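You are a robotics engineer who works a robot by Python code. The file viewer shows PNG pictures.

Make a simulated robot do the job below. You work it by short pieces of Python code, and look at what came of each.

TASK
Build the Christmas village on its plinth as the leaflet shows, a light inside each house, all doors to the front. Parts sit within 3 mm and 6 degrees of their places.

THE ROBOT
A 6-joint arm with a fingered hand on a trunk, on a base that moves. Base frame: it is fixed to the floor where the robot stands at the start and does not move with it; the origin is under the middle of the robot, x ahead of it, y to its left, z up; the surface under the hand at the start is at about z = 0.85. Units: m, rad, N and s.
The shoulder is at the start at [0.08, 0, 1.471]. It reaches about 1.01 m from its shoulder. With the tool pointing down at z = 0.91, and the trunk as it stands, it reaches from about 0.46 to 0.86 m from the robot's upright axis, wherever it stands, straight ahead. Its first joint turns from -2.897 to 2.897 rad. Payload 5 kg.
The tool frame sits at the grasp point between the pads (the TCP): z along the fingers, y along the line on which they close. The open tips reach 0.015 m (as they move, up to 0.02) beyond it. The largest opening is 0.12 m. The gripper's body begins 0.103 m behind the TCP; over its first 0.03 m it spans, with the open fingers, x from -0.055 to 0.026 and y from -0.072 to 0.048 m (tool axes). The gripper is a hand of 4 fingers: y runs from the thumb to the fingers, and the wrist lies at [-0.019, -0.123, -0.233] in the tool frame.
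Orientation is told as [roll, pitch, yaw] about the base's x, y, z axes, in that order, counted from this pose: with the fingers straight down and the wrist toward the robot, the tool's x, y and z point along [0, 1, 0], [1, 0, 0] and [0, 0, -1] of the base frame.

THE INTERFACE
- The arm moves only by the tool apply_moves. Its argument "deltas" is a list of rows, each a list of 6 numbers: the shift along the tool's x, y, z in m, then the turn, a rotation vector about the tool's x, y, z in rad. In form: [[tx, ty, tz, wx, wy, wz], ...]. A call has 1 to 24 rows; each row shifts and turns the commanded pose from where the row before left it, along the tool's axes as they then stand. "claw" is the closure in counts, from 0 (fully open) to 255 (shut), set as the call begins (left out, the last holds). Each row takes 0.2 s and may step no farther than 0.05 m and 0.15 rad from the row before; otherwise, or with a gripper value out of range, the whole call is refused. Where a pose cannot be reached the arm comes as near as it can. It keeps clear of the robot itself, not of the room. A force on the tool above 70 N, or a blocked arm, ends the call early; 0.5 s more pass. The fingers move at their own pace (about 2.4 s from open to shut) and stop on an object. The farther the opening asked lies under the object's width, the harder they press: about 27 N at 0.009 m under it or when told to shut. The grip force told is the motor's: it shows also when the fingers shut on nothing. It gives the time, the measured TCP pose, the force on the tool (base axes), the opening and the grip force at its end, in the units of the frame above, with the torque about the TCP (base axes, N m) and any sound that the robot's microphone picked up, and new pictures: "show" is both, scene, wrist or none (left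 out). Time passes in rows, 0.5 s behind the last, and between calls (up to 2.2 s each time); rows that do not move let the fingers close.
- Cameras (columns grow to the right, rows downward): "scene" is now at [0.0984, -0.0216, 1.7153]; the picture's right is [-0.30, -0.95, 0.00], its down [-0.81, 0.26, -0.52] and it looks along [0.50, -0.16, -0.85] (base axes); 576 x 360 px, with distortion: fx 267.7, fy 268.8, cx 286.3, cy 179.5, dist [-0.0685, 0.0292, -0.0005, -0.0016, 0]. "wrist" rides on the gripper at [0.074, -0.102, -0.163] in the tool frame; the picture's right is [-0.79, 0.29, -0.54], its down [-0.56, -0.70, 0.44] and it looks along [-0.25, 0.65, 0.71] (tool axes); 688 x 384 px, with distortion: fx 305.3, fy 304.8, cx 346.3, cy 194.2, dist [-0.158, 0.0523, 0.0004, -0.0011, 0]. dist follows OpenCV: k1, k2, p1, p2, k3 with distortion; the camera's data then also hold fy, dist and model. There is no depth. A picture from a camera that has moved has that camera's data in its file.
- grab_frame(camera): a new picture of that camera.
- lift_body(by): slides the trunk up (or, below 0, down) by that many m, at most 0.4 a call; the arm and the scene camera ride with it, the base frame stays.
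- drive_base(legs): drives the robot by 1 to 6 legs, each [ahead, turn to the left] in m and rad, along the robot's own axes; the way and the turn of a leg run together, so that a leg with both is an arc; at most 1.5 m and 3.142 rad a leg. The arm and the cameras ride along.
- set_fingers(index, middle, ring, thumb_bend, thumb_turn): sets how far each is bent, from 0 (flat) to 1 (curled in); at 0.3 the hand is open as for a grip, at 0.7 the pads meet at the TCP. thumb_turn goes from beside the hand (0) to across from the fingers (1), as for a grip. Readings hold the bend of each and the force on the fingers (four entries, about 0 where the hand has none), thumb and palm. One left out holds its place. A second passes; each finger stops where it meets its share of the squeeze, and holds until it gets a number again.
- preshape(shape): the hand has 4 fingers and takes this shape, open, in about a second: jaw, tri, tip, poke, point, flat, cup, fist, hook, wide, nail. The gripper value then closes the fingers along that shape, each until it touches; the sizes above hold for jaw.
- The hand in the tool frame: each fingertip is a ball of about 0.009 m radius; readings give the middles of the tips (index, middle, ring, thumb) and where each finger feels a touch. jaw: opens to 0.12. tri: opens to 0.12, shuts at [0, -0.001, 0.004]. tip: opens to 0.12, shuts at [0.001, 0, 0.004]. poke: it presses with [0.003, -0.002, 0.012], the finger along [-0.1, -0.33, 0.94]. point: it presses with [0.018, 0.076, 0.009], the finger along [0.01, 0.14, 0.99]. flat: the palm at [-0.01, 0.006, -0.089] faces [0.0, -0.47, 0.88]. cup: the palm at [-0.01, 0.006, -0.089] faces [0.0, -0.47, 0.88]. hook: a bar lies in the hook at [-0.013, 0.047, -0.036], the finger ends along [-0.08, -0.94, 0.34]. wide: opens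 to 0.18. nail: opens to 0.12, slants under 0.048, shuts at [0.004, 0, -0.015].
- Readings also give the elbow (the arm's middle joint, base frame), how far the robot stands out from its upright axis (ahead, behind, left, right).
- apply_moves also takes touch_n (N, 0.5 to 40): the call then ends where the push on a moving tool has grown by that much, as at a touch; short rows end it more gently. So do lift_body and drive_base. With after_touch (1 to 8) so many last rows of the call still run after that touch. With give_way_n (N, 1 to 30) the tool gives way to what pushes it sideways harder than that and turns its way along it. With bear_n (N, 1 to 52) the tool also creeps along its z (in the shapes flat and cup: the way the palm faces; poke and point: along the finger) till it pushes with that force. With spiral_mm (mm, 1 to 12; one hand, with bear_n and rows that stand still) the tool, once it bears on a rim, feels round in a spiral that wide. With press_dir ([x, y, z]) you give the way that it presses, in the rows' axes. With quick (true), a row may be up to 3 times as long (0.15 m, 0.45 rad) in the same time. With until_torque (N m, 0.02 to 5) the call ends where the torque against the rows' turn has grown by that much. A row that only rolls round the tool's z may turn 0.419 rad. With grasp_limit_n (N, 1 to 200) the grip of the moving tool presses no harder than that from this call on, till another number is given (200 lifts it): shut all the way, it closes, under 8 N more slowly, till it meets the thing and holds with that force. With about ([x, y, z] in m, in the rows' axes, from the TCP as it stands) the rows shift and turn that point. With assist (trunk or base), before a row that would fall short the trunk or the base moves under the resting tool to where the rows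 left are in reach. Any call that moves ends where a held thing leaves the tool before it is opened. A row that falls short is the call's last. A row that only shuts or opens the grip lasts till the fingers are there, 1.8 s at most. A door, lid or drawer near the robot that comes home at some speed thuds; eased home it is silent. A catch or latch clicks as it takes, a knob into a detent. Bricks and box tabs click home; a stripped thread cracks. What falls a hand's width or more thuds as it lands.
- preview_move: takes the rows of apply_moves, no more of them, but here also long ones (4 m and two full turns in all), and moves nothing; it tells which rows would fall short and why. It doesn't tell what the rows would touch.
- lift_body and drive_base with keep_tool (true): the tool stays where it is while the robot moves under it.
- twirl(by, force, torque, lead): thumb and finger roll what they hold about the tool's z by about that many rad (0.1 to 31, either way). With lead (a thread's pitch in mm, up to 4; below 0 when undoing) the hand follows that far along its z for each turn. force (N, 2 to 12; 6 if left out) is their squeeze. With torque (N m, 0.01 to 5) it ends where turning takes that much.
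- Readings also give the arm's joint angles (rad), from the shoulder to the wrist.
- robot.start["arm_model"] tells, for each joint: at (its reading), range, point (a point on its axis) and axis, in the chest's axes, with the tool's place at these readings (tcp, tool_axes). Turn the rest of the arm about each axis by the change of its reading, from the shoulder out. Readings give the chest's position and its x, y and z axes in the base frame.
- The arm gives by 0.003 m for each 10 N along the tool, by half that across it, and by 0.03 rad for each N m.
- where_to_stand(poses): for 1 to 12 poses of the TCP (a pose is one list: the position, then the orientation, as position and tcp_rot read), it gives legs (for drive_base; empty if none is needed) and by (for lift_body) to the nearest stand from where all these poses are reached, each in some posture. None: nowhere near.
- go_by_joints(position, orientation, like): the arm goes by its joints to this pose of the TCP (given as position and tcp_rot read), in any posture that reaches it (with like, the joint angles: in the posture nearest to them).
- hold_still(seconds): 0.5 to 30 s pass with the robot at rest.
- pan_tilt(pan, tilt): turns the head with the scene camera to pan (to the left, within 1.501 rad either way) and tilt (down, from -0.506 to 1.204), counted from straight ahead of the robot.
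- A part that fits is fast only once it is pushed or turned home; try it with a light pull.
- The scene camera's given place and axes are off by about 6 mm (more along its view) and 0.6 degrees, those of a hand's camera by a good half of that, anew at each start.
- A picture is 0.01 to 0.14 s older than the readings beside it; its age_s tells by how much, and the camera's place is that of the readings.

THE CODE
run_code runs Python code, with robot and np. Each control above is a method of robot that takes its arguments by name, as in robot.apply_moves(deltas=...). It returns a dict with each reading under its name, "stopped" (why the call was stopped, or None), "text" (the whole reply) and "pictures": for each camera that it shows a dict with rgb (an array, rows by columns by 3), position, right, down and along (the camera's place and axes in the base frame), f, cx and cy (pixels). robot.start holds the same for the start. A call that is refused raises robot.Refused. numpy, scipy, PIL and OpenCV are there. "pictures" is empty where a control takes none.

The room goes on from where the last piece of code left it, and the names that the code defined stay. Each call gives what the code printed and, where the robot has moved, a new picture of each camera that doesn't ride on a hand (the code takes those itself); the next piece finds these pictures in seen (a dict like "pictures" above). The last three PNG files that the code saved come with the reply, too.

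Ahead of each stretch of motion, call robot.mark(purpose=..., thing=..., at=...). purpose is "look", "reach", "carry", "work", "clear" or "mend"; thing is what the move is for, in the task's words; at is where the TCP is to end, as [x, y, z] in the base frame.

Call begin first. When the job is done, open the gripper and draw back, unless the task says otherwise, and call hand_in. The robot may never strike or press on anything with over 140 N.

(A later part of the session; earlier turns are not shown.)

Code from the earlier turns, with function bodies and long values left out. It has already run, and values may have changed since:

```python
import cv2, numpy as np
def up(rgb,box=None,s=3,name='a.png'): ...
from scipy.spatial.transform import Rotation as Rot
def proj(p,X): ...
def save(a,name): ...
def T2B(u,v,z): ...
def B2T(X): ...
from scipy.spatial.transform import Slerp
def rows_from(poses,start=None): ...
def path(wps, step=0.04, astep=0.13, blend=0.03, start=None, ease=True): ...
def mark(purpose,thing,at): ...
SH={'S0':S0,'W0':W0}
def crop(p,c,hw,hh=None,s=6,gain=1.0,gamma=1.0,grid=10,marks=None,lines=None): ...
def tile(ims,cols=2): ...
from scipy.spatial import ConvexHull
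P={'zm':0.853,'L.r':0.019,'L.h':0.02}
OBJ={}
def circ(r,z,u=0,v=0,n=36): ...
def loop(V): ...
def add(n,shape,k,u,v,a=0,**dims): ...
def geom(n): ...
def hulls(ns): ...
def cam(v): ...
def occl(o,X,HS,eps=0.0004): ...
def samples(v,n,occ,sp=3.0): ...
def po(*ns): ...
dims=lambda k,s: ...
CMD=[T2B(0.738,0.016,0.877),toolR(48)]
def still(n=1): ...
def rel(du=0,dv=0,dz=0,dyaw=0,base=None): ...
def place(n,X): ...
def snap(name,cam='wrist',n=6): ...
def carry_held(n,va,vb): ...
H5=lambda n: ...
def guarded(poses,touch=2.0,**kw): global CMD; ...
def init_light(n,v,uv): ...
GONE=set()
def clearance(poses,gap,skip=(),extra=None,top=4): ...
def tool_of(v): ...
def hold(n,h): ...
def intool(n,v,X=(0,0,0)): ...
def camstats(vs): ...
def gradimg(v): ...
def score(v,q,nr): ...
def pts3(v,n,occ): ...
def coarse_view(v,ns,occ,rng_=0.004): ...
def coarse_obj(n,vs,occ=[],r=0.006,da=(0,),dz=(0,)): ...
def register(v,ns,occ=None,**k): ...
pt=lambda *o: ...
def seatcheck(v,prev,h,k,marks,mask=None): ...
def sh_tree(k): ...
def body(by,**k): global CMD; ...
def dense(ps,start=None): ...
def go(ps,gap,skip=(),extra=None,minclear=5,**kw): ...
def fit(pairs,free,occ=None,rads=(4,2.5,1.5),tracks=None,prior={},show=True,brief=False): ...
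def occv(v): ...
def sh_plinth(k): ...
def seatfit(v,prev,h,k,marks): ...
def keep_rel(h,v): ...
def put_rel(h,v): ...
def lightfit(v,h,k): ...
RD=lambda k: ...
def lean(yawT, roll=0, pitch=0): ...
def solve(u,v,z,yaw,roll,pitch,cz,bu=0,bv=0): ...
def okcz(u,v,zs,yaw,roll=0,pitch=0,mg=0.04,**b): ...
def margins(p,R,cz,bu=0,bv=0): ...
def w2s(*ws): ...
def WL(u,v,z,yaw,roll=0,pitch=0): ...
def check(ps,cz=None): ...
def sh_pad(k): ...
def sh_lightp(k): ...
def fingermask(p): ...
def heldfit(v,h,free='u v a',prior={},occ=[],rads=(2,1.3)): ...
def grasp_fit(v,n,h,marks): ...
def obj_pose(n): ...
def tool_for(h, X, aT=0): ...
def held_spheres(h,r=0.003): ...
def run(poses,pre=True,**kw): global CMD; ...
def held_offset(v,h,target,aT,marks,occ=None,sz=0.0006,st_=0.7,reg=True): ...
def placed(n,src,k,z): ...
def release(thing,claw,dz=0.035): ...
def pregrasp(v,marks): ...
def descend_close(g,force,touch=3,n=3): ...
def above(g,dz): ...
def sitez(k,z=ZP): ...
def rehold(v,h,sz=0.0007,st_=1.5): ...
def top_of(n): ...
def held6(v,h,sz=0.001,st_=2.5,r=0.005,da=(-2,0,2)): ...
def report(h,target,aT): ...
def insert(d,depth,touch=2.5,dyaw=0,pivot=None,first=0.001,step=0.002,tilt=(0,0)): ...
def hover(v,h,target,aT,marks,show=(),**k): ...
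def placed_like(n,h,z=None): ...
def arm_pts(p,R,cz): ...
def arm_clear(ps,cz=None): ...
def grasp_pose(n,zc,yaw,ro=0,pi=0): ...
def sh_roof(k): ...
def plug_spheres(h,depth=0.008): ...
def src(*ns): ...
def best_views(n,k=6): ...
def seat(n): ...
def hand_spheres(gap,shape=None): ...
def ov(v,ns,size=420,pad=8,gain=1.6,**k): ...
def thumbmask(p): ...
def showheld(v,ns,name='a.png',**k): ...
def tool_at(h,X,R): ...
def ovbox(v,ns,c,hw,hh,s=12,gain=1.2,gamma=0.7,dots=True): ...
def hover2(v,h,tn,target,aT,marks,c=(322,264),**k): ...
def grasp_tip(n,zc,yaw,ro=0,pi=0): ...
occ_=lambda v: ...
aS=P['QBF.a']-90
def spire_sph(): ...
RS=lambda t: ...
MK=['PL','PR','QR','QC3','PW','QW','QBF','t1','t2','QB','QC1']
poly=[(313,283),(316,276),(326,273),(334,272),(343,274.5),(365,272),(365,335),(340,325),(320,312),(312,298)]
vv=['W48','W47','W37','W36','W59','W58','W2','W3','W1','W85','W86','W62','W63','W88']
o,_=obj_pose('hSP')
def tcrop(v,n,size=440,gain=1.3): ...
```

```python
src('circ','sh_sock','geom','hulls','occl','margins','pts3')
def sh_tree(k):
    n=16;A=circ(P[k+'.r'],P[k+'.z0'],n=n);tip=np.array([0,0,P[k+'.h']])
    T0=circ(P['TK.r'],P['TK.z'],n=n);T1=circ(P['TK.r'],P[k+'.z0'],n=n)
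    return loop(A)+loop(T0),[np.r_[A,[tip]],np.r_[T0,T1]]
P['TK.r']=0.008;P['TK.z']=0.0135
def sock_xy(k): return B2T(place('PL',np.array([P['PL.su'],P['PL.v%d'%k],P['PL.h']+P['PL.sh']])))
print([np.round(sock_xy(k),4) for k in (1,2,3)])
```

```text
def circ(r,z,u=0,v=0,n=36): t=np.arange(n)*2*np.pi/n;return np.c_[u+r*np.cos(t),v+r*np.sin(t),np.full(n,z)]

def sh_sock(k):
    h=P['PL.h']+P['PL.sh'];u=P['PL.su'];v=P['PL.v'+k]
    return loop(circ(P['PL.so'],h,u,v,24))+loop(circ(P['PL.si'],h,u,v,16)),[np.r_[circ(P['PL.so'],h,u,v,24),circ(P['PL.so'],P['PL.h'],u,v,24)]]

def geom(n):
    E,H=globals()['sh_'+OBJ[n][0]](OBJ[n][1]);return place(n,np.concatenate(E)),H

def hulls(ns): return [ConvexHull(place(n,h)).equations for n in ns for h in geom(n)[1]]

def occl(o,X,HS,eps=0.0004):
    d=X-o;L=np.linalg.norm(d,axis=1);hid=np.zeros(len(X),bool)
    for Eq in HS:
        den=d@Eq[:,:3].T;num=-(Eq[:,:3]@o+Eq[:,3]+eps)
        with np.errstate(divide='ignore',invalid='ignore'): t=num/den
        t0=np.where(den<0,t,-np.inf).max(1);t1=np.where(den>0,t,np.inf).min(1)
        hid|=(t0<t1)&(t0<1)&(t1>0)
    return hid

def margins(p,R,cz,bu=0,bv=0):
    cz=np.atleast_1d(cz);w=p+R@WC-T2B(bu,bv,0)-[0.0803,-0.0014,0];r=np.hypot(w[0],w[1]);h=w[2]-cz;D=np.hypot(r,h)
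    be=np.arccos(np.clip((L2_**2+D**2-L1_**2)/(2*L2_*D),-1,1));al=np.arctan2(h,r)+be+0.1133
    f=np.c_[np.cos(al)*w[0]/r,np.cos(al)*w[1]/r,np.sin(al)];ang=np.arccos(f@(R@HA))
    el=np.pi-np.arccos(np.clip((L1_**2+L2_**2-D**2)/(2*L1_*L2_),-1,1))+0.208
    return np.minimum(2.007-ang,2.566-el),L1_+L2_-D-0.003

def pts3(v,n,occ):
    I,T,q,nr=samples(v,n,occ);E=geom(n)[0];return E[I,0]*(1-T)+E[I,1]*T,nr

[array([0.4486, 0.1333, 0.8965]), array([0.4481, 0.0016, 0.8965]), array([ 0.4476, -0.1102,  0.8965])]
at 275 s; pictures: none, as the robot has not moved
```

```python
def sh_tree(k):
    n=24;A=circ(P[k+'.r'],P[k+'.z0'],n=n);tip=np.array([0,0,P[k+'.h']])
    T0=circ(P['TK.r'],P['TK.z'],n=n);T1=circ(P['TK.r'],P[k+'.z0'],n=n)
    return loop(A)+loop(T0),[np.r_[A,[tip]],np.r_[T0,T1]]
def tip_pose(u,v,z,yaw,ro,pi=0):
    R=lean(yaw,ro,pi);return (T2B(u,v,z)-R@[0.0008,-0.001,0.004],R)
from scipy.optimize import nnls
def true_clear(ps,gap,ns,extra=None):
    # exact-ish distances by dense surface samples
    S=hand_spheres(gap)
    if extra is not None: S=np.r_[S,extra]
    X=np.concatenate([p+S[:,:3]@R.T for p,R in ps]);rr=np.tile(S[:,3],len(ps));out={}
    for n in ns:
        best=1
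        for h in geom(n)[1]:
            V=place(n,h);H=ConvexHull(V);dp=(X@H.equations[:,:3].T+H.equations[:,3]).max(1)-rr
            for i in np.argsort(dp)[:12]:
                if dp[i]>best: break
                if dp[i]+rr[i]<=0: best=min(best,dp[i]);continue
                w,_=nnls(np.r_[(V-X[i]).T,np.ones((1,len(V)))*10],np.r_[0,0,0,10]);best=min(best,np.linalg.norm(w@V/w.sum()-X[i])-rr[i])
        out[n]=round(best*1000,1)
    return sorted(out.items(),key=lambda t:t[1])[:3]
HOUSES=['PR','PW','PB','PG','QR','QW','QB','QG','QC1','QC2','QC3','QBF','QSP']
zg=0.8965+0.0225
for k in (1,2,3):
    s=sock_xy(k)
    for yaw in (-90,-75,-60):
      for ro in (-10,-20,-30):
        g=tip_pose(s[0],s[1],zg,yaw,ro);ps=[g,above(g,0.03),above(g,0.06)]
        print(k,yaw,ro,okcz(s[0],s[1],[zg,zg+0.06],yaw,ro),check(ps),true_clear(ps,0.026,HOUSES),true_clear(ps,0.044,HOUSES)[:1],arm_clear(ps)[:1])
```

```text
1 -90 -10 None (-0.122, 0.207) [('QR', np.float64(4.7)), ('QW', np.float64(5.5)), ('PW', np.float64(5.6))] [('QR', np.float64(4.7))] [('QC3', 79)]
1 -90 -20 (1.55, 1.56) (-0.016, 0.2181) [('QR', np.float64(6.5)), ('PW', np.float64(6.7)), ('QW', np.float64(8.5))] [('PW', np.float64(6.1))] [('QC3', 73)]
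1 -90 -30 (1.5, 1.56) (0.09, 0.2196) [('QR', np.float64(6.2)), ('PW', np.float64(6.5)), ('PR', np.float64(8.3))] [('PW', np.float64(5.9))] [('QR', 88)]
1 -75 -10 (1.53, 1.56) (0.027, 0.2321) [('QW', np.float64(-3.3)), ('PW', np.float64(-3.2)), ('QR', np.float64(12.4))] [('QW', np.float64(-5.4))] [('QC3', 83)]
1 -75 -20 (1.47, 1.56) (0.162, 0.245) [('QW', np.float64(0.4)), ('PW', np.float64(0.5)), ('QR', np.float64(12.0))] [('PW', np.float64(-2.1))] [('QR', 88)]
1 -75 -30 (1.4, 1.56) (0.303, 0.2479) [('PW', np.float64(1.5)), ('QW', np.float64(3.8)), ('QR', np.float64(11.6))] [('PW', np.float64(-2.3))] [('QR', 114)]
1 -60 -10 (1.46, 1.56) (0.196, 0.2554) [('QW', np.float64(-12.8)), ('PW', np.float64(-12.0)), ('QBF', np.float64(10.2))] [('QW', np.float64(-15.3))] [('QBF', 83)]
1 -60 -20 (1.4, 1.56) (0.366, 0.2682) [('QW', np.float64(-8.1)), ('PW', np.float64(-8.0)), ('QBF', np.float64(13.5))] [('QW', np.float64(-12.0))] [('QR', 99)]
1 -60 -30 (1.36, 1.56) (0.415, 0.2705) [('QW', np.float64(-4.9)), ('PW', np.float64(-4.8)), ('QR', np.float64(17.0))] [('PW', np.float64(-9.0))] [('QR', 130)]
2 -90 -10 (1.51, 1.56) (0.067, 0.2511) [('QB', np.float64(5.1)), ('QW', np.float64(5.2)), ('PW', np.float64(5.5))] [('QB', np.float64(4.2))] [('QBF', 41)]
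2 -90 -20 (1.45, 1.56) (0.213, 0.2631) [('QB', np.float64(5.1)), ('PB', np.float64(7.0)), ('PW', np.float64(8.6))] [('QB', np.float64(5.1))] [('QW', 67)]
2 -90 -30 (1.38, 1.56) (0.366, 0.2647) [('QB', np.float64(4.9)), ('PB', np.float64(6.8)), ('PW', np.float64(8.2))] [('QB', np.float64(4.8))] [('QR', 88)]
2 -75 -10 (1.44, 1.56) (0.245, 0.2729) [('QB', np.float64(-4.1)), ('PB', np.float64(-3.0)), ('PW', np.float64(14.2))] [('QB', np.float64(-6.4))] [('QBF', 59)]
2 -75 -20 (1.38, 1.56) (0.375, 0.284) [('QB', np.float64(-0.4)), ('PB', np.float64(0.7)), ('PW', np.float64(13.9))] [('QB', np.float64(-2.8))] [('QW', 81)]
2 -75 -30 (1.39, 1.56) (0.364, 0.2844) [('QB', np.float64(-0.7)), ('PB', np.float64(2.1)), ('PW', np.float64(13.5))] [('QB', np.float64(-3.2))] [('QR', 114)]
2 -60 -10 (1.39, 1.56) (0.359, 0.2904) [('QB', np.float64(-13.6)), ('PB', np.float64(-12.5)), ('QC1', np.float64(7.2))] [('QB', np.float64(-15.9))] [('QW', 80)]
2 -60 -20 (1.4, 1.56) (0.323, 0.2985) [('QB', np.float64(-8.0)), ('PB', np.float64(-7.9)), ('QC1', np.float64(12.6))] [('PB', np.float64(-11.8))] [('QB', 99)]
2 -60 -30 (1.41, 1.56) (0.323, 0.2957) [('QB', np.float64(-5.5)), ('PB', np.float64(-4.7)), ('QC1', np.float64(16.6))] [('QB', np.float64(-10.1))] [('QW', 130)]
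3 -90 -10 (1.43, 1.56) (0.274, 0.2629) [('QG', np.float64(3.4)), ('QB', np.float64(4.7)), ('PG', np.float64(5.0))] [('QG', np.float64(3.1))] [('QBF', 41)]
3 -90 -20 (1.37, 1.56) (0.408, 0.2751) [('QG', np.float64(5.1)), ('PG', np.float64(6.3)), ('QB', np.float64(6.8))] [('QG', np.float64(5.1))] [('QW', 68)]
3 -90 -30 (1.37, 1.56) (0.392, 0.2768) [('QG', np.float64(4.8)), ('PG', np.float64(6.1)), ('QB', np.float64(6.5))] [('QG', np.float64(4.8))] [('QW', 88)]
3 -75 -10 (1.38, 1.56) (0.395, 0.2804) [('QG', np.float64(-5.3)), ('PG', np.float64(-3.8)), ('QB', np.float64(12.6))] [('QG', np.float64(-7.6))] [('QBF', 59)]
3 -75 -20 (1.38, 1.56) (0.357, 0.2892) [('QG', np.float64(-1.6)), ('PG', np.float64(-0.1)), ('QB', np.float64(12.2))] [('QG', np.float64(-3.9))] [('QB', 80)]
3 -75 -30 (1.4, 1.56) (0.354, 0.2873) [('QG', np.float64(-0.8)), ('PG', np.float64(1.4)), ('QB', np.float64(11.9))] [('PG', np.float64(-2.9))] [('QW', 114)]
3 -60 -10 (1.37, 1.56) (0.355, 0.2916) [('QG', np.float64(-14.8)), ('PG', np.float64(-12.3)), ('QC2', np.float64(6.8))] [('QG', np.float64(-16.6))] [('QB', 71)]
3 -60 -20 (1.4, 1.56) (0.336, 0.2948) [('QG', np.float64(-9.1)), ('PG', np.float64(-8.6)), ('QC2', np.float64(12.8))] [('QG', np.float64(-12.6))] [('QB', 99)]
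3 -60 -30 (1.4, 1.56) (0.353, 0.2876) [('QG', np.float64(-6.8)), ('PG', np.float64(-5.4)), ('QC2', np.float64(15.4))] [('QG', np.float64(-11.1))] [('QG', 128)]
at 275 s; pictures: none, as the robot has not moved
```

```python
def sh_holder(k):
    A=circ(P['HO.r'],0,n=24);B=circ(P['HO.r'],P['HO.h'],n=24)
    return loop(A),[np.r_[A,B]]
P['HO.r']=0.0085;P['HO.h']=0.0128
for n in ['TGr','TSi','TGo']:
    add('O'+n,'holder','HO',P[n+'.u'],P[n+'.v']);P[n+'.r']=0.0145;P[n+'.z0']=0.029
def conesil(c,n,A,ra,B,rb,m=12):
    # silhouette lines of a cone frustum from A (radius ra) to B (radius rb), as seen by camera c
    ax=(B-A)/np.linalg.norm(B-A);L=np.linalg.norm(B-A);w=c['position']-A;h=w@ax;wp=w-h*ax;D=np.linalg.norm(wp);e1=wp/D;e2=np.cross(ax,e1)
    k=(ra+(rb-ra)*h/L)/D
    if abs(k)>=1: return []
    return [np.array([A+ra*(k*e1+s*np.sqrt(1-k*k)*e2),B+rb*(k*e1+s*np.sqrt(1-k*k)*e2)]) for s in (1,-1)]
def tree_lines(c,n):
    k=OBJ[n][1];pz=lambda z:place(n,np.array([0,0,z]))
    return conesil(c,n,pz(P[k+'.z0']),P[k+'.r'],pz(P[k+'.h']),0.0008)+conesil(c,n,pz(P['TK.z']),P['TK.r'],pz(P[k+'.z0']),P['TK.r'])
def tov(v,n,size=440,gain=1.3,holder=True,extra=()):
    c=cam(v);k=OBJ[n][1];q=proj(c,np.array([place(n,np.array([0,0,z])) for z in (0,P[k+'.h'])]));r=0.02*305/np.linalg.norm(place(n,np.zeros(3))-c['position'])
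    lo,hi=q.min(0)-r,q.max(0)+r;hw,hh=np.ceil((hi-lo)/2);s=max(1,int(size/(2*max(hw,hh))));ce=np.round((lo+hi)/2);im=crop(c,ce,hw,hh,s=s,gamma=0.65,gain=gain,grid=10);o=np.array([int(round(ce[0]-hw)),int(round(ce[1]-hh))])
    ns=[n]+(['O'+n] if holder else [])+list(extra);pts=[samples(v,m,ns,sp=2.0)[2] for m in ns]
    for Ln in tree_lines(c,n):
        X=np.linspace(Ln[0],Ln[1],14);pts.append(proj(c,X[~occl(c['position'],X,hulls(ns),eps=0.0006)]))
    for x in np.concatenate(pts): cv2.circle(im,tuple(int(round(t*16)) for t in ((x-o+0.5)*s-0.5)),18,(255,0,255),-1,cv2.LINE_AA,4)
    cv2.putText(im,v+n,(5,im.shape[0]-8),0,0.6,(255,255,0),2);return im
save(tile([tov(v,'TGr') for v in ['W14','W13','W21','W19','W12','W53']],3),'a.png')
save(tile([tov(v,'TSi') for v in ['W14','W21','W19','W29','W65','W81']],3),'b.png')
save(tile([tov(v,'TGo') for v in ['W21','W14','W29','W66','W67','W74']],3),'c.png')
```

```text
at 275 s; pictures: a.png, b.png, c.png
```

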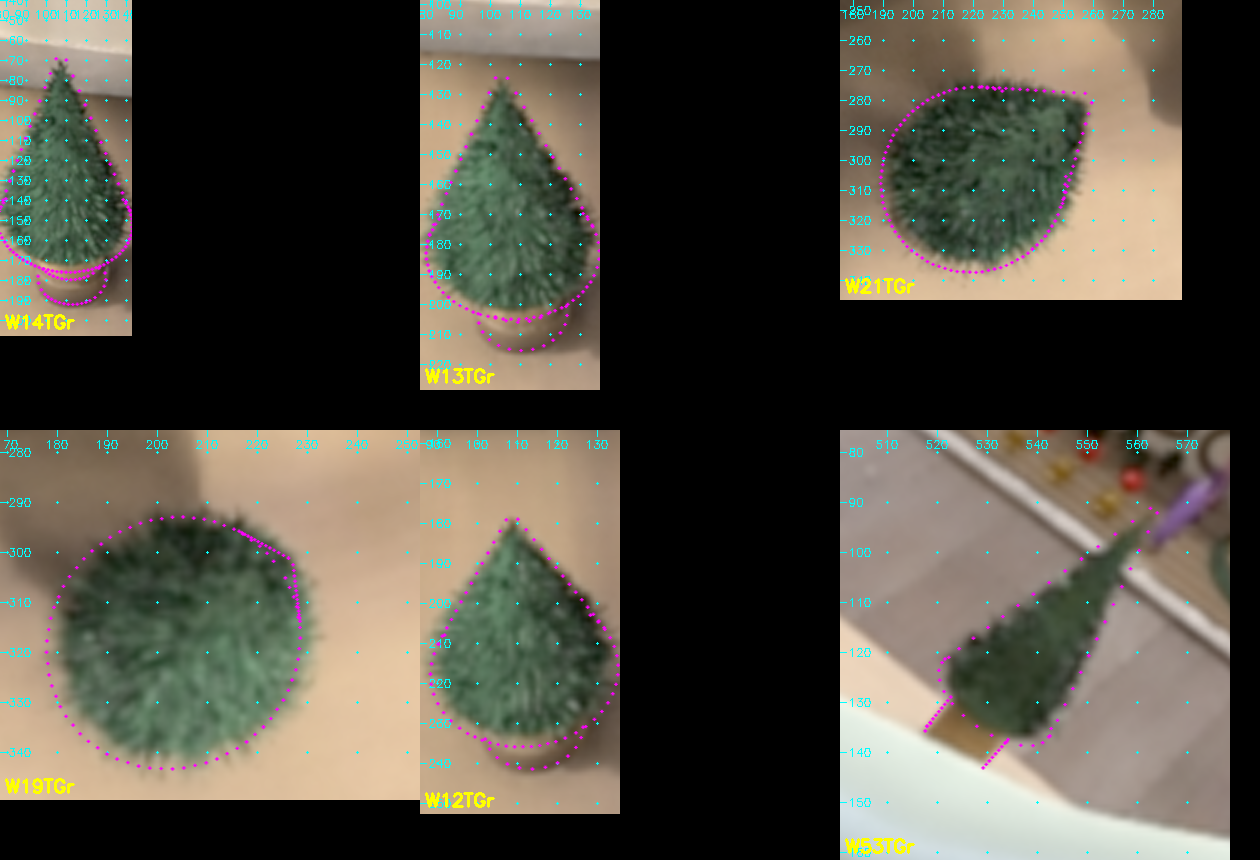

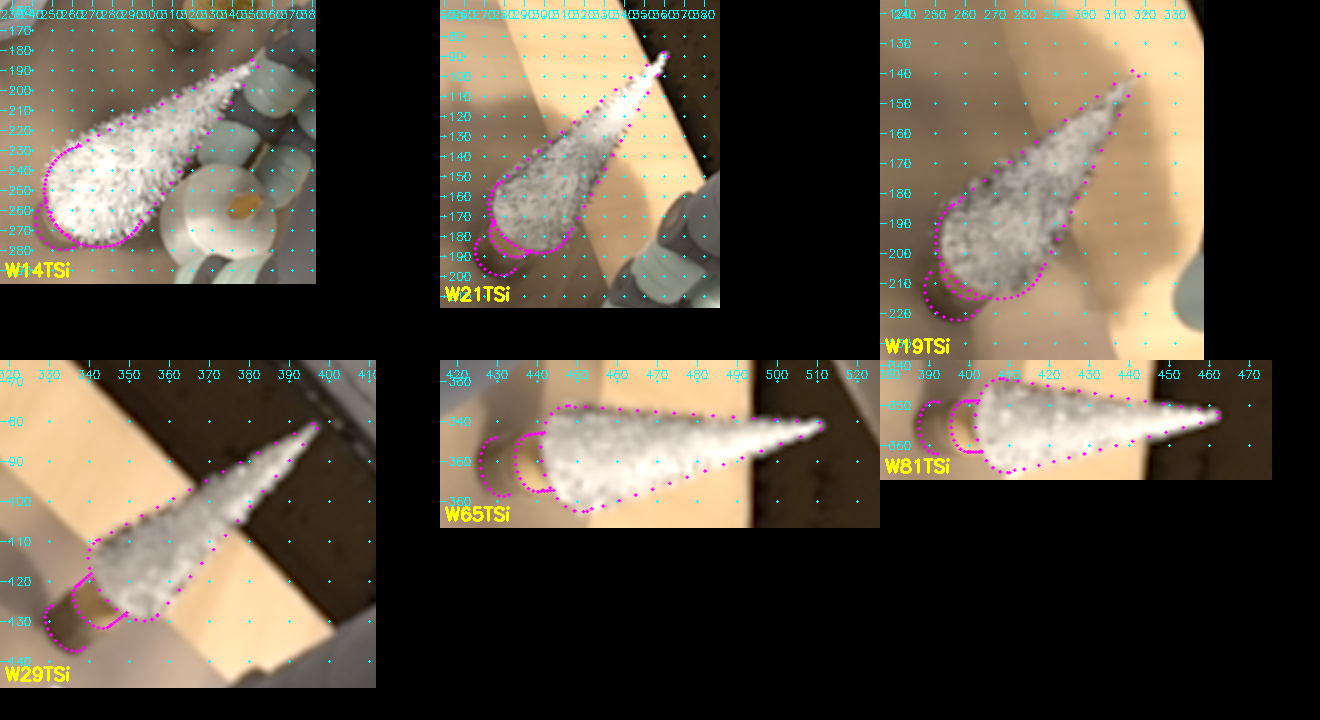

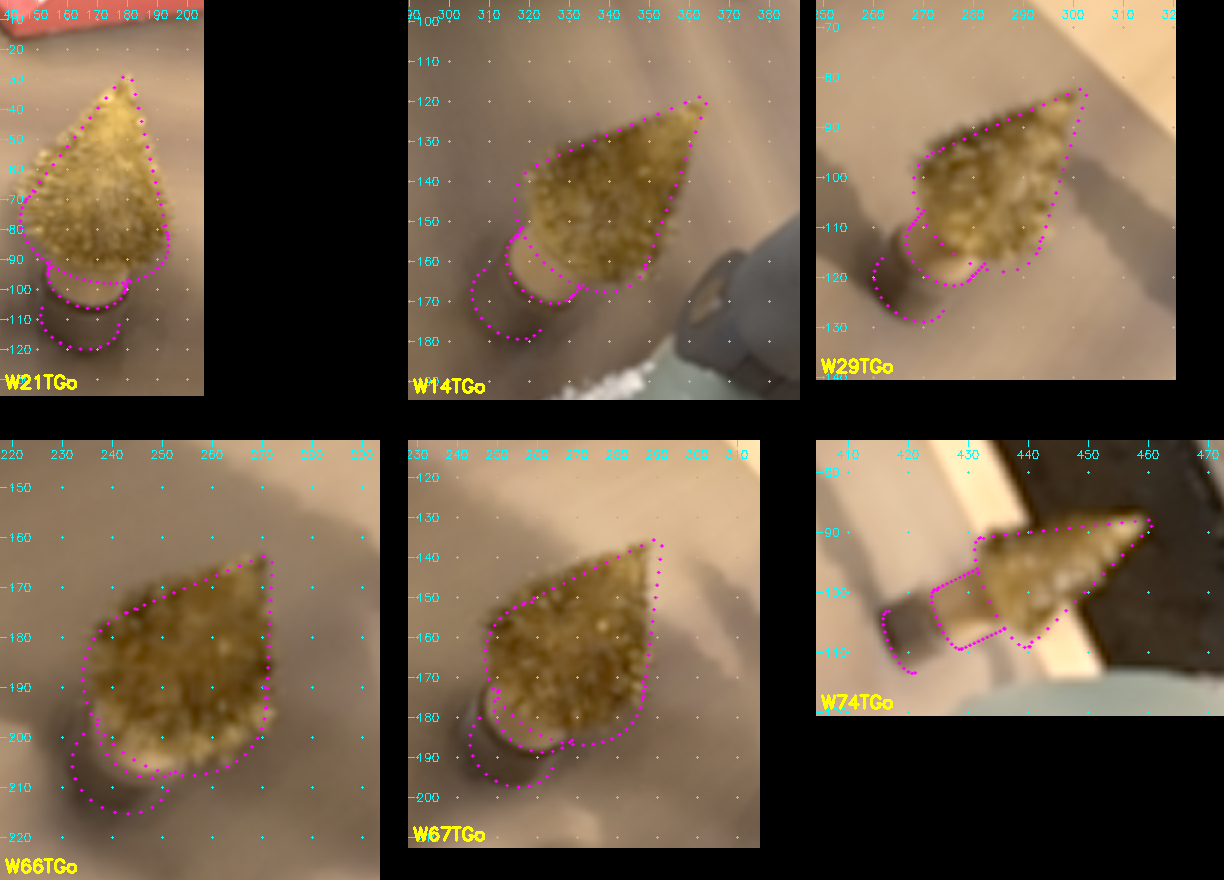

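```python
for n in ['TGr','TSi','TGo']: P[n+'.z0']=0.032;P[n+'.r']=0.0145
def sh_stem(k):
    T0=circ(P['TK.r'],P['TK.z'],n=24);T1=circ(P['TK.r'],0.03,n=24);A=circ(P['HO.r'],0,n=24);B=circ(P['HO.r'],P['HO.h'],n=24)
    return loop(T0)+loop(A),[np.r_[T0,T1],np.r_[A,B]]
for n in ['TGr','TSi','TGo']: OBJ['O'+n]=('stem','HO')
VS={'TGr':['W14','W13','W12'],'TSi':['W14','W13','W21','W19','W29','W28','W65','W64','W81','W80'],'TGo':['W21','W20','W19','W14','W13','W29','W28','W66','W67','W74']}
for n in VS: P[n+'.r']=0.0155
fit([(v,'O'+n) for n in VS for v in VS[n]],['O'+n+'.'+x for n in VS for x in 'uv']+['TK.r','TK.z','HO.r'],occ=['TGr','TSi','TGo'],rads=(2,1.3,1),prior={'HO.r':(0.0085,0.0003),'TK.r':(0.008,0.0005)})
for n in VS: P[n+'.r']=0.0145;print(n,P[n+'.u'],P[n+'.v'])
for n in ['TGr','TSi','TGo']: OBJ['O'+n]=('holder','HO')
ZC=0.862+0.039
others=lambda n:[m for m in ['TGr','TSi','TGo'] if m!=n]+['PG','QG','QC2','PL']
for n,ro,skip in (('TGr',-32,()),('TSi',-22,('TGr',)),('TGo',-20,('TGr','TSi'))):
    for yaw in (-60,-75,-90,-105):
        g=tip_pose(P[n+'.u'],P[n+'.v'],ZC,yaw,ro);ps=[above(g,z) for z in np.arange(0,0.101,0.01)]
        print(n,yaw,check(ps),true_clear(ps,0.044,[m for m in others(n) if m not in skip]),'self',true_clear(ps,0.044,[n]),arm_clear(ps)[:1])
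```

```text
OTGr.u=445.11(0.13) OTGr.v=-318.20(0.16) OTSi.u=514.78(0.12) OTSi.v=-383.29(0.13) OTGo.u=585.18(0.19) OTGo.v=-318.50(0.14) TK.r=8.05(0.13) TK.z=13.66(0.26) HO.r=9.25(0.09)
W14/OTGr:n23,0.22 W13/OTGr:n21,0.24 W12/OTGr:n13,0.07 W14/OTSi:n18,0.31 W13/OTSi:n10,0.32 W21/OTSi:n25,0.17 W19/OTSi:n23,0.25 W29/OTSi:n27,0.24 W28/OTSi:n27,0.22 W65/OTSi:n28,0.36 W64/OTSi:n27,0.27 W81/OTSi:n28,0.34 W80/OTSi:n28,0.52 W21/OTGo:n19,0.47 W20/OTGo:n19,0.47 W19/OTGo:n15,0.16 W14/OTGo:n16,0.27 W13/OTGo:n16,0.31 W29/OTGo:n24,0.35 W28/OTGo:n23,0.33 W66/OTGo:n19,0.42 W67/OTGo:n19,0.58 W74/OTGo:n26,0.39
TGr 0.4451 -0.318
TSi 0.5151 -0.3839
TGo 0.5841 -0.3188
TGr -60 (0.607, 0.1907) [('PL', np.float64(38.5)), ('TSi', np.float64(40.0)), ('QG', np.float64(63.3))] self [('TGr', np.float64(6.2))] [('TGr', 132)]
TGr -75 (0.534, 0.209) [('PL', np.float64(34.7)), ('TSi', np.float64(45.8)), ('QG', np.float64(53.9))] self [('TGr', np.float64(6.2))] [('QB', 122)]
TGr -90 (0.504, 0.2165) [('PL', np.float64(33.3)), ('QG', np.float64(40.7)), ('PG', np.float64(44.4))] self [('TGr', np.float64(6.2))] [('QB', 95)]
TGr -105 (0.522, 0.212) [('QG', np.float64(29.0)), ('PL', np.float64(32.4)), ('PG', np.float64(32.9))] self [('TGr', np.float64(6.2))] [('QG', 59)]
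TSi -60 (0.789, 0.1395) [('TGo', np.float64(68.4)), ('PL', np.float64(97.9)), ('QG', np.float64(104.2))] self [('TSi', np.float64(6.1))] [('TGr', 63)]
TSi -75 (0.786, 0.1514) [('TGo', np.float64(60.6)), ('PL', np.float64(93.7)), ('QG', np.float64(95.7))] self [('TSi', np.float64(6.1))] [('TGr', 48)]
TSi -90 (0.752, 0.1525) [('TGo', np.float64(53.1)), ('PL', np.float64(88.7)), ('QG', np.float64(89.8))] self [('TSi', np.float64(6.1))] [('QC2', 33)]
TSi -105 (0.635, 0.1427) [('TGo', np.float64(46.8)), ('QG', np.float64(84.6)), ('PL', np.float64(86.2))] self [('TSi', np.float64(6.1))] [('QC2', 33)]
TGo -60 (0.799, 0.1378) [('QG', np.float64(44.4)), ('PL', np.float64(45.3)), ('PG', np.float64(48.3))] self [('TGo', np.float64(6.2))] [('TGr', 35)]
TGo -75 (0.764, 0.1418) [('QG', np.float64(41.7)), ('PG', np.float64(45.5)), ('PL', np.float64(45.7))] self [('TGo', np.float64(6.2))] [('QC2', 36)]
TGo -90 (0.667, 0.135) [('QG', np.float64(41.7)), ('PG', np.float64(46.3)), ('PL', np.float64(50.1))] self [('TGo', np.float64(6.2))] [('QC1', 36)]
TGo -105 (0.53, 0.1183) [('QG', np.float64(36.5)), ('QC2', np.float64(43.5)), ('PG', np.float64(44.5))] self [('TGo', np.float64(6.2))] [('QC1', 25)]
at 275 s; pictures: none, as the robot has not moved
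```

```python
for n in ['TGr','TSi','TGo']: P[n+'.u']=(P['O'+n+'.u']*2+P[n+'.u'])/3;P[n+'.v']=(P['O'+n+'.v']*2+P[n+'.v'])/3
gT=tip_pose(P['TGr.u'],P['TGr.v'],ZC,-89,-32);pre=above(gT,0.03)
s0=rel(dz=0.06)
sl=Slerp([0,1],Rot.from_matrix([CMD[1],gT[1]]));RS=lambda t:sl([t]).as_matrix()[0]
wps=[(T2B(0.49,0.0,1.115),RS(0.08)),(T2B(0.455,-0.27,1.045),RS(0.85)),above(gT,0.085),pre]
ps=path(wps,start=s0,step=0.042,astep=0.14,blend=0.025)
print(len(ps),check([s0]+ps),arm_clear(ps),clearance(ps,0.046))
print(true_clear([rel(dz=z) for z in np.arange(0,0.061,0.005)],0.047,['QSP','QBF']))
for p in ps: print(np.round(B2T(p[0]),3),clearance([p],0.046,top=2),check([p]),arm_clear([p])[:1])
print(robot.preview_move(deltas=rows_from([s0]+ps))['text'][:100])
s=sock_xy(1);gp=tip_pose(s[0],s[1],ZC+0.8965-0.8757,-89,-32)
print(robot.preview_move(deltas=rows_from([s0,above(gT,0.1),gT,above(gT,0.05),above(gp,0.06),gp]))['text'][:400])
```

```text
15 (0.145, 0.2404) [('QG', 98), ('PB', 99)] [('TGr', 15), ('QG', 24), ('QSP', 24), ('QC2', 25)]
[('QSP', np.float64(3.5)), ('QBF', np.float64(9.6))]
[0.493 0.044 1.113] [('QSP', 24), ('QBF', 54)] (0.157, 0.4024) [('QBF', 154)]
[0.49  0.005 1.114] [('QSP', 47), ('QBF', 54)] (0.15, 0.4049) [('QBF', 152)]
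[ 0.487 -0.027  1.108] [('QC1', 57), ('QBF', 61)] (0.145, 0.4065) [('QBF', 161)]
[ 0.483 -0.057  1.1  ] [('QC1', 49), ('QB', 66)] (0.149, 0.4052) [('QBF', 160)]
[ 0.479 -0.086  1.093] [('QC1', 41), ('QB', 58)] (0.161, 0.4013) [('QBF', 158)]
[ 0.475 -0.116  1.085] [('QC1', 37), ('QB', 50)] (0.179, 0.3953) [('QBF', 161)]
[ 0.471 -0.146  1.077] [('QC2', 44), ('QC1', 57)] (0.203, 0.3874) [('QBF', 151)]
[ 0.467 -0.175  1.07 ] [('QC2', 36), ('QG', 53)] (0.233, 0.3778) [('QBF', 149)]
[ 0.463 -0.205  1.062] [('QC2', 29), ('QG', 43)] (0.268, 0.3666) [('QBF', 147)]
[ 0.46  -0.235  1.054] [('QC2', 25), ('QG', 38)] (0.308, 0.354) [('QC1', 146)]
[ 0.455 -0.264  1.044] [('TGr', 37), ('QC2', 41)] (0.356, 0.3389) [('QC1', 135)]
[ 0.45  -0.291  1.021] [('TGr', 24), ('QG', 52)] (0.436, 0.3145) [('QC1', 122)]
[ 0.444 -0.314  0.99 ] [('TGr', 28), ('PG', 37)] (0.534, 0.2852) [('QG', 111)]
[ 0.442 -0.319  0.952] [('TGr', 20), ('PG', 28)] (0.641, 0.2545) [('QG', 98)]
[ 0.442 -0.319  0.934] [('TGr', 15), ('QG', 24)] (0.692, 0.2404) [('QG', 98)]
every row is in reach
fingertips at the last pose, as now bent (base frame): [[0.356, -0.436, 0.93],
would fall short: row 5, 6 (row 5: the arm would meet the robot's body; short by 0.355 m and 0.0 rad; another posture of the arm reaches the last pose; with assist the robot looks for a place from which the rows are in reach)
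fingertips at the last pose, as now bent (base frame): [[0.462, 0.003, 0.922], [0.42, 0.039, 0.977], [0.398, 0.046, 0.973], [0.47, 0.046, 0.922]]
at 275 s; pictures: scene
```

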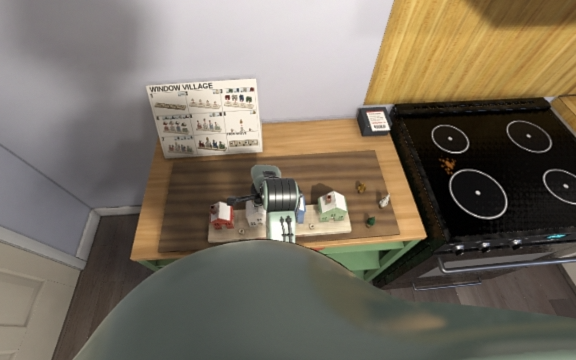

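```python
def pv(poses): 
    t=robot.preview_move(deltas=rows_from(poses))['text'].split('\n')[0];return 'ok' if t.startswith('every') else t[:230]
for k in (1,2,3):
    s=sock_xy(k)
    for ro in (-10,-15,-20,-25,-30):
        for yaw in (-88,):
            g=tip_pose(s[0],s[1],0.9218,yaw,ro)
            far=(g[0]+T2B(0.15,0,0.0),g[1])
            print(k,yaw,ro,check([g,above(g,0.035)]),pv([(T2B(0.6,0.0,0.95),lean(-45,ro,0)),far,g,above(g,0.02),above(g,0.04)]))
```

```text
1 -88 -10 (-0.055, 0.2123) would fall short: row 4, 5 (row 4: joint 5 at its end (1 is at the shoulder); short by 0.006 m and 0.0 rad; no clear posture reaches the last pose from here; it does with the base -0.1 m ahead and 0.0 to the left; it does with the
1 -88 -15 (-0.001, 0.2193) ok
1 -88 -20 (0.054, 0.2238) ok
1 -88 -25 (0.108, 0.226) ok
1 -88 -30 (0.16, 0.2258) ok
2 -88 -10 (0.141, 0.2563) ok
2 -88 -15 (0.215, 0.2636) ok
2 -88 -20 (0.291, 0.2684) ok
2 -88 -25 (0.37, 0.2706) ok
2 -88 -30 (0.447, 0.2701) would fall short: row 3, 4, 5 (row 3: the arm would meet the robot's body; short by 0.015 m and 0.0 rad; the last pose is in reach with the trunk moved by -0.1 m; with assist the robot looks for a place from which the rows are in 
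3 -88 -10 (0.353, 0.2677) ok
3 -88 -15 (0.445, 0.275) ok
3 -88 -20 (0.457, 0.2797) ok
3 -88 -25 (0.447, 0.2818) would fall short: row 3, 4, 5 (row 3: the arm would meet the robot's body; short by 0.02 m and 0.0 rad; the last pose is in reach with the trunk moved by -0.1 m; with assist the robot looks for a place from which the rows are in r
3 -88 -30 (0.446, 0.2812) would fall short: row 3, 4, 5 (row 3: the arm would meet the robot's body; short by 0.037 m and 0.0 rad; the last pose is in reach with the trunk moved by -0.15 m; with assist the robot looks for a place from which the rows are in
at 275 s; pictures: scene
```

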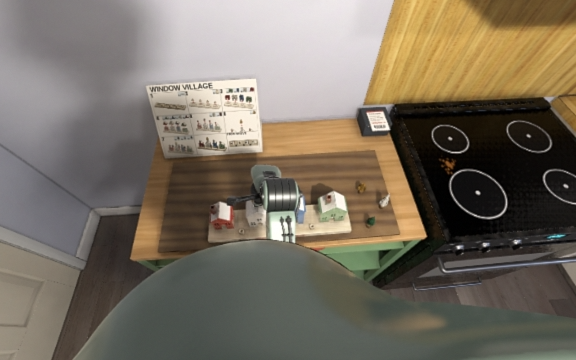

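```python
for z in (0.945,0.97):
  for yaw in (-88,-100):
    for ro in (-5,-10,-15,-20):
        out=[]
        for v in (-0.25,-0.18,-0.11,-0.04,0.03,0.10):
            g=tip_pose(0.425,v,z,yaw,ro);far=(g[0]+T2B(0.15,0,0.0),g[1])
            t=pv([(T2B(0.6,0.0,0.95),lean(-45,ro,0)),far,g]);out.append('ok' if t=='ok' else ('body' if 'body' in t else 'j')+t.split('short by ')[1][:5])
        print(z,yaw,ro,out)
```

```text
0.945 -88 -5 ['ok', 'ok', 'ok', 'ok', 'ok', 'j0.057']
0.945 -88 -10 ['ok', 'ok', 'ok', 'ok', 'ok', 'ok']
0.945 -88 -15 ['ok', 'ok', 'ok', 'ok', 'ok', 'ok']
0.945 -88 -20 ['ok', 'body0.006', 'body0.021', 'body0.007', 'ok', 'ok']
0.945 -100 -5 ['ok', 'ok', 'ok', 'ok', 'j0.084', 'j0.137']
0.945 -100 -10 ['ok', 'ok', 'ok', 'ok', 'j0.011', 'j0.104']
0.945 -100 -15 ['ok', 'ok', 'ok', 'ok', 'ok', 'j0.063']
0.945 -100 -20 ['ok', 'ok', 'ok', 'ok', 'ok', 'j0.019']
0.97 -88 -5 ['ok', 'ok', 'ok', 'ok', 'j0.013', 'j0.102']
0.97 -88 -10 ['ok', 'ok', 'ok', 'ok', 'ok', 'j0.052']
0.97 -88 -15 ['ok', 'ok', 'ok', 'ok', 'ok', 'ok']
0.97 -88 -20 ['ok', 'ok', 'body0.017', 'body0.003', 'ok', 'ok']
0.97 -100 -5 ['ok', 'ok', 'ok', 'j0.01 ', 'j0.133', 'j0.007']
0.97 -100 -10 ['ok', 'ok', 'ok', 'ok', 'j0.084', 'j0.143']
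0.97 -100 -15 ['ok', 'ok', 'ok', 'ok', 'j0.013', 'j0.109']
0.97 -100 -20 ['ok', 'ok', 'ok', 'ok', 'ok', 'j0.064']
at 275 s; pictures: scene
```

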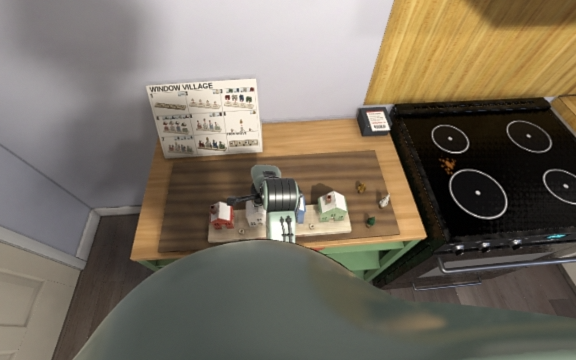

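```python
gT=tip_pose(P['TGr.u'],P['TGr.v'],ZC,-88,-21);pre=above(gT,0.03)
sl=Slerp([0,1],Rot.from_matrix([CMD[1],gT[1]]));RS=lambda t:sl([t]).as_matrix()[0]
wps=[(T2B(0.49,0.0,1.115),RS(0.08)),(T2B(0.455,-0.27,1.045),RS(0.85)),above(gT,0.085),pre]
ps=path(wps,start=s0,step=0.042,astep=0.14,blend=0.025)
print(pv([s0]+ps+[gT]),check(ps),clearance(ps,0.046))
assert pv([s0]+ps+[gT])=='ok'
release('spire',158,dz=0.06)
snap('W92')
mark('reach','green tree',gT[0])
go(path(wps,step=0.042,astep=0.14,blend=0.025),0.046)
err=pregrasp('W93',['PL','PG','QG','QC2','t3','OTGo','OTSi'])
register('W92',MK);fit([('W92','QSP')],po('QSP'),rads=(2,1.3))
save(tile([tov('W93','TGr',size=600),ov('W92',['QSP','QBF'],size=600,gain=1.1)]),'b.png')
```

```text
ok (0.147, 0.2407) [('TGr', 15), ('QG', 23), ('QSP', 24), ('QC2', 27)]
t 277.8 T [0.4949 0.064  1.112 ] rpyT [12.38  0.11 -0.51] F [0.0, 0.0, -0.2] tq [0.01, -0.01, 0.0] gap 0.0455 grip 0.1 ff [0.0, 0.1, 0.0, 0.1, 0.1, 0.0] chest 1.5237 stopped: None {}
rows 15 clear [('TGr', 15), ('QSP', 23), ('QG', 23), ('QC2', 26)] ik (0.147, 0.2407)
t 281.1 T [ 0.4426 -0.3208  0.9332] rpyT [ 20.91   0.   -87.77] F [0.5, -0.2, 1.3] tq [-0.02, -0.02, 0.02] gap 0.0455 grip 0.2 ff [0.0, 0.0, 0.1, 0.0, 0.0, 0.1] chest 1.5237 stopped: None {}
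coarse W93 [-0.5 -0.5  1. ] 5.67
W93.e0=-0.21(0.38) W93.e1=-0.95(0.29) W93.e2=0.60(0.37) W93.e3=-1.68(1.05) W93.e4=-0.04(1.22) W93.e5=0.12(1.30)
W93/PL:n57,0.42 W93/QG:n111,0.36 W93/OTGo:n14,0.61 W93/OTSi:n12,0.86
tool error [ 0.39 -2.54 -1.39] [0.08 0.04 0.15]
coarse W92 [0. 0. 0.] 4.77
W92.e0=0.14(0.35) W92.e1=0.06(0.32) W92.e2=0.09(0.26) W92.e3=-0.82(0.96) W92.e4=0.50(0.92) W92.e5=-1.05(0.77)
W92/PL:n122,0.22 W92/PR:n30,0.73 W92/QR:n131,0.22 W92/QC3:n33,0.35 W92/PW:n39,0.49 W92/QW:n69,0.27 W92/QBF:n3,0.83 W92/t1:n40,0.34 W92/t2:n7,0.22 W92/QB:n64,0.28 W92/QC1:n11,0.26
QSP.u=495.26(0.31) QSP.v=66.04(0.23) QSP.a=-1.28(1.42)
W92/QSP:n50,0.20
at 281 s; pictures: scene, a.png, b.png
```

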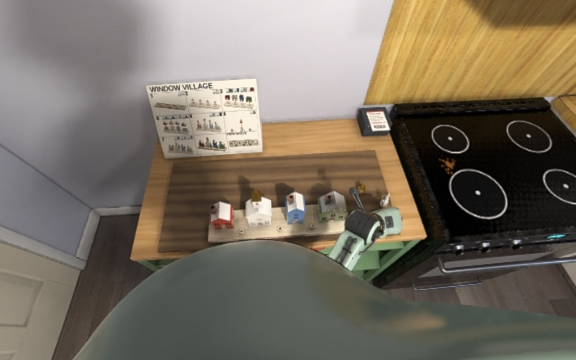

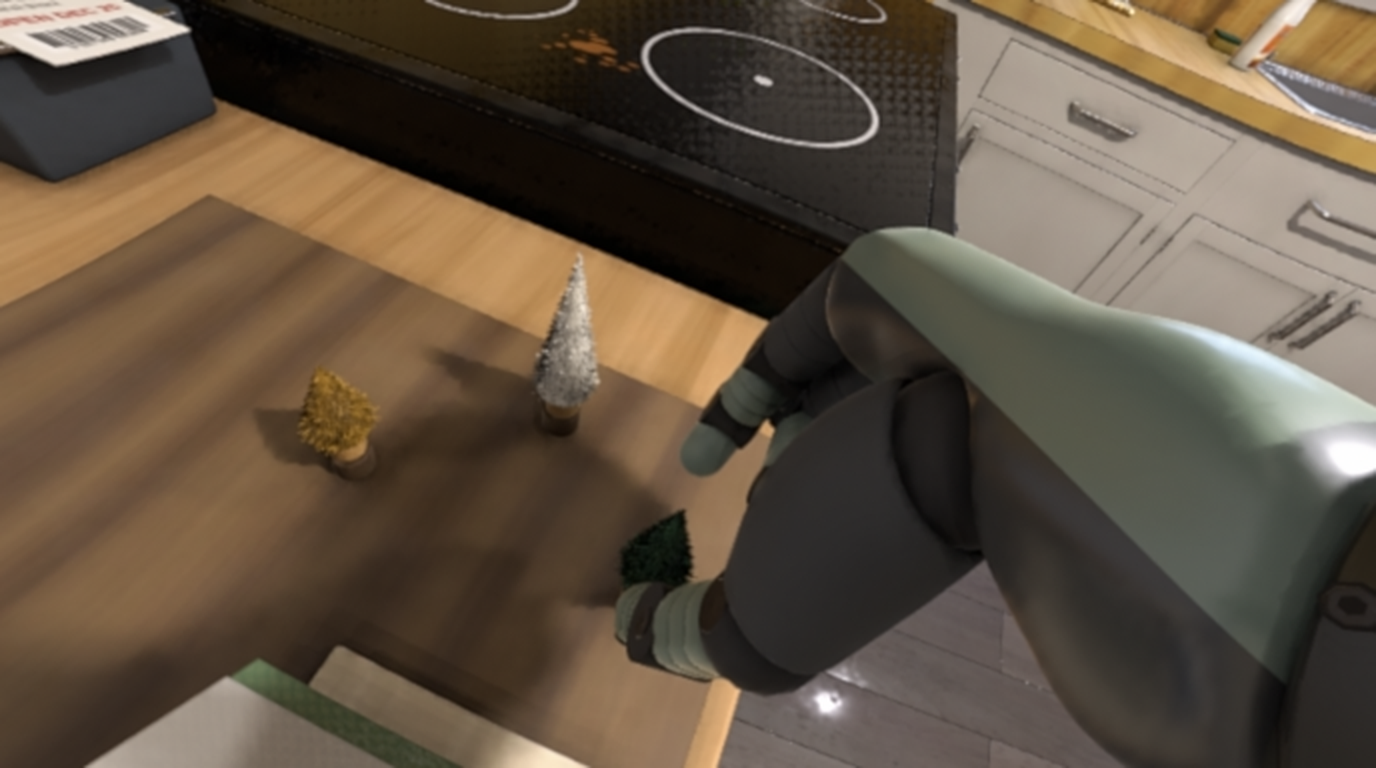

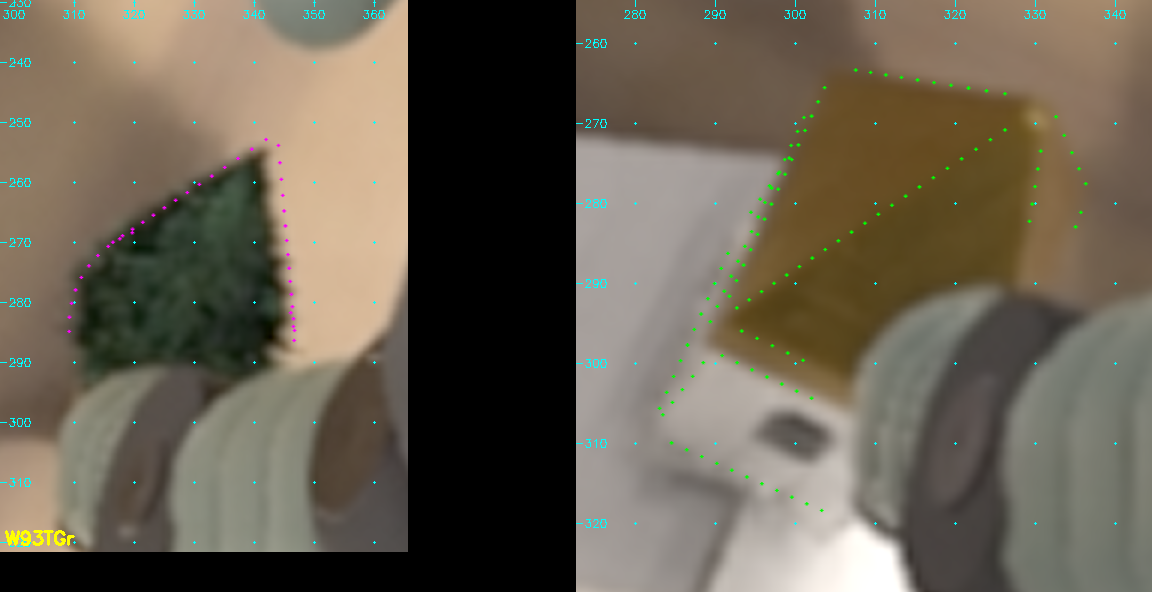

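```python
g=(gT[0]-T2B(err[0]*0.7,err[1]*0.75,err[2]*0.6),gT[1])
r=guarded(path([g],step=0.005,ease=False),3);assert not r['stopped']
snap('W94',n=10)
r=run(still(3),claw=255,grasp_limit_n=6);print(r['fingertips'],r.get('touch'))
snap('W95',n=10)
LM=['PL','PG','QG','QC2','OTGo','OTSi']
for n in ['TGr','TSi','TGo']: OBJ['O'+n]=('stem','HO')
register('W94',LM);register('W95',LM)
save(tile([tov('W94','TGr',size=600,holder=False,gain=1.6),tov('W95','TGr',size=600,holder=False,gain=1.6)]),'a.png');up(SH['W95']['rgb'],None,2,'b.png')
```

```text
t 282.6 T [ 0.4415 -0.317   0.9033] rpyT [ 20.91   0.   -87.77] F [0.5, -0.2, -0.2] tq [0.0, 0.0, 0.02] gap 0.0455 grip 0.1 ff [0.1, 0.1, 0.0, 0.0, 0.0, 0.1] chest 1.5237 stopped: None {}
[[0.0002, 0.0325, 0.0053], [-0.0106, -0.0043, -0.0565], [-0.0326, -0.0072, -0.0659], [0.0007, -0.033, 0.0035]] None
t 284.7 T [ 0.4414 -0.3171  0.9034] rpyT [ 20.91   0.   -87.88] F [0.3, 0.0, -0.1] tq [-0.03, 0.0, -0.01] gap 0.0234 grip 5.4 ff [5.2, 0.1, 0.0, 0.0, 5.3, 0.0] chest 1.5237 stopped: None {}
[[0.0013, 0.021, 0.0053], [-0.0107, -0.0035, -0.0677], [-0.0333, -0.0062, -0.0744], [0.0003, -0.0225, 0.0045]] [[-0.0001, 0.0136, 0.0066], None, None, [0.0017, -0.0138, 0.006]]
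coarse W94 [ 0. -1.  0.] 4.73
W94.e0=0.24(0.33) W94.e1=-0.74(0.31) W94.e2=0.08(0.35) W94.e3=-0.39(1.04) W94.e4=-0.21(1.17) W94.e5=0.16(1.19)
W94/PL:n71,0.25 W94/QG:n60,0.84 W94/OTGo:n26,0.40 W94/OTSi:n26,0.86
coarse W95 [0. 0. 1.] 4.87
W95.e0=0.45(0.35) W95.e1=-0.46(0.30) W95.e2=0.19(0.33) W95.e3=-0.95(1.03) W95.e4=0.03(1.17) W95.e5=-0.06(1.17)
W95/PL:n71,0.27 W95/QG:n61,0.81 W95/OTGo:n26,0.33 W95/OTSi:n27,0.66
at 285 s; pictures: scene, a.png, b.png
```

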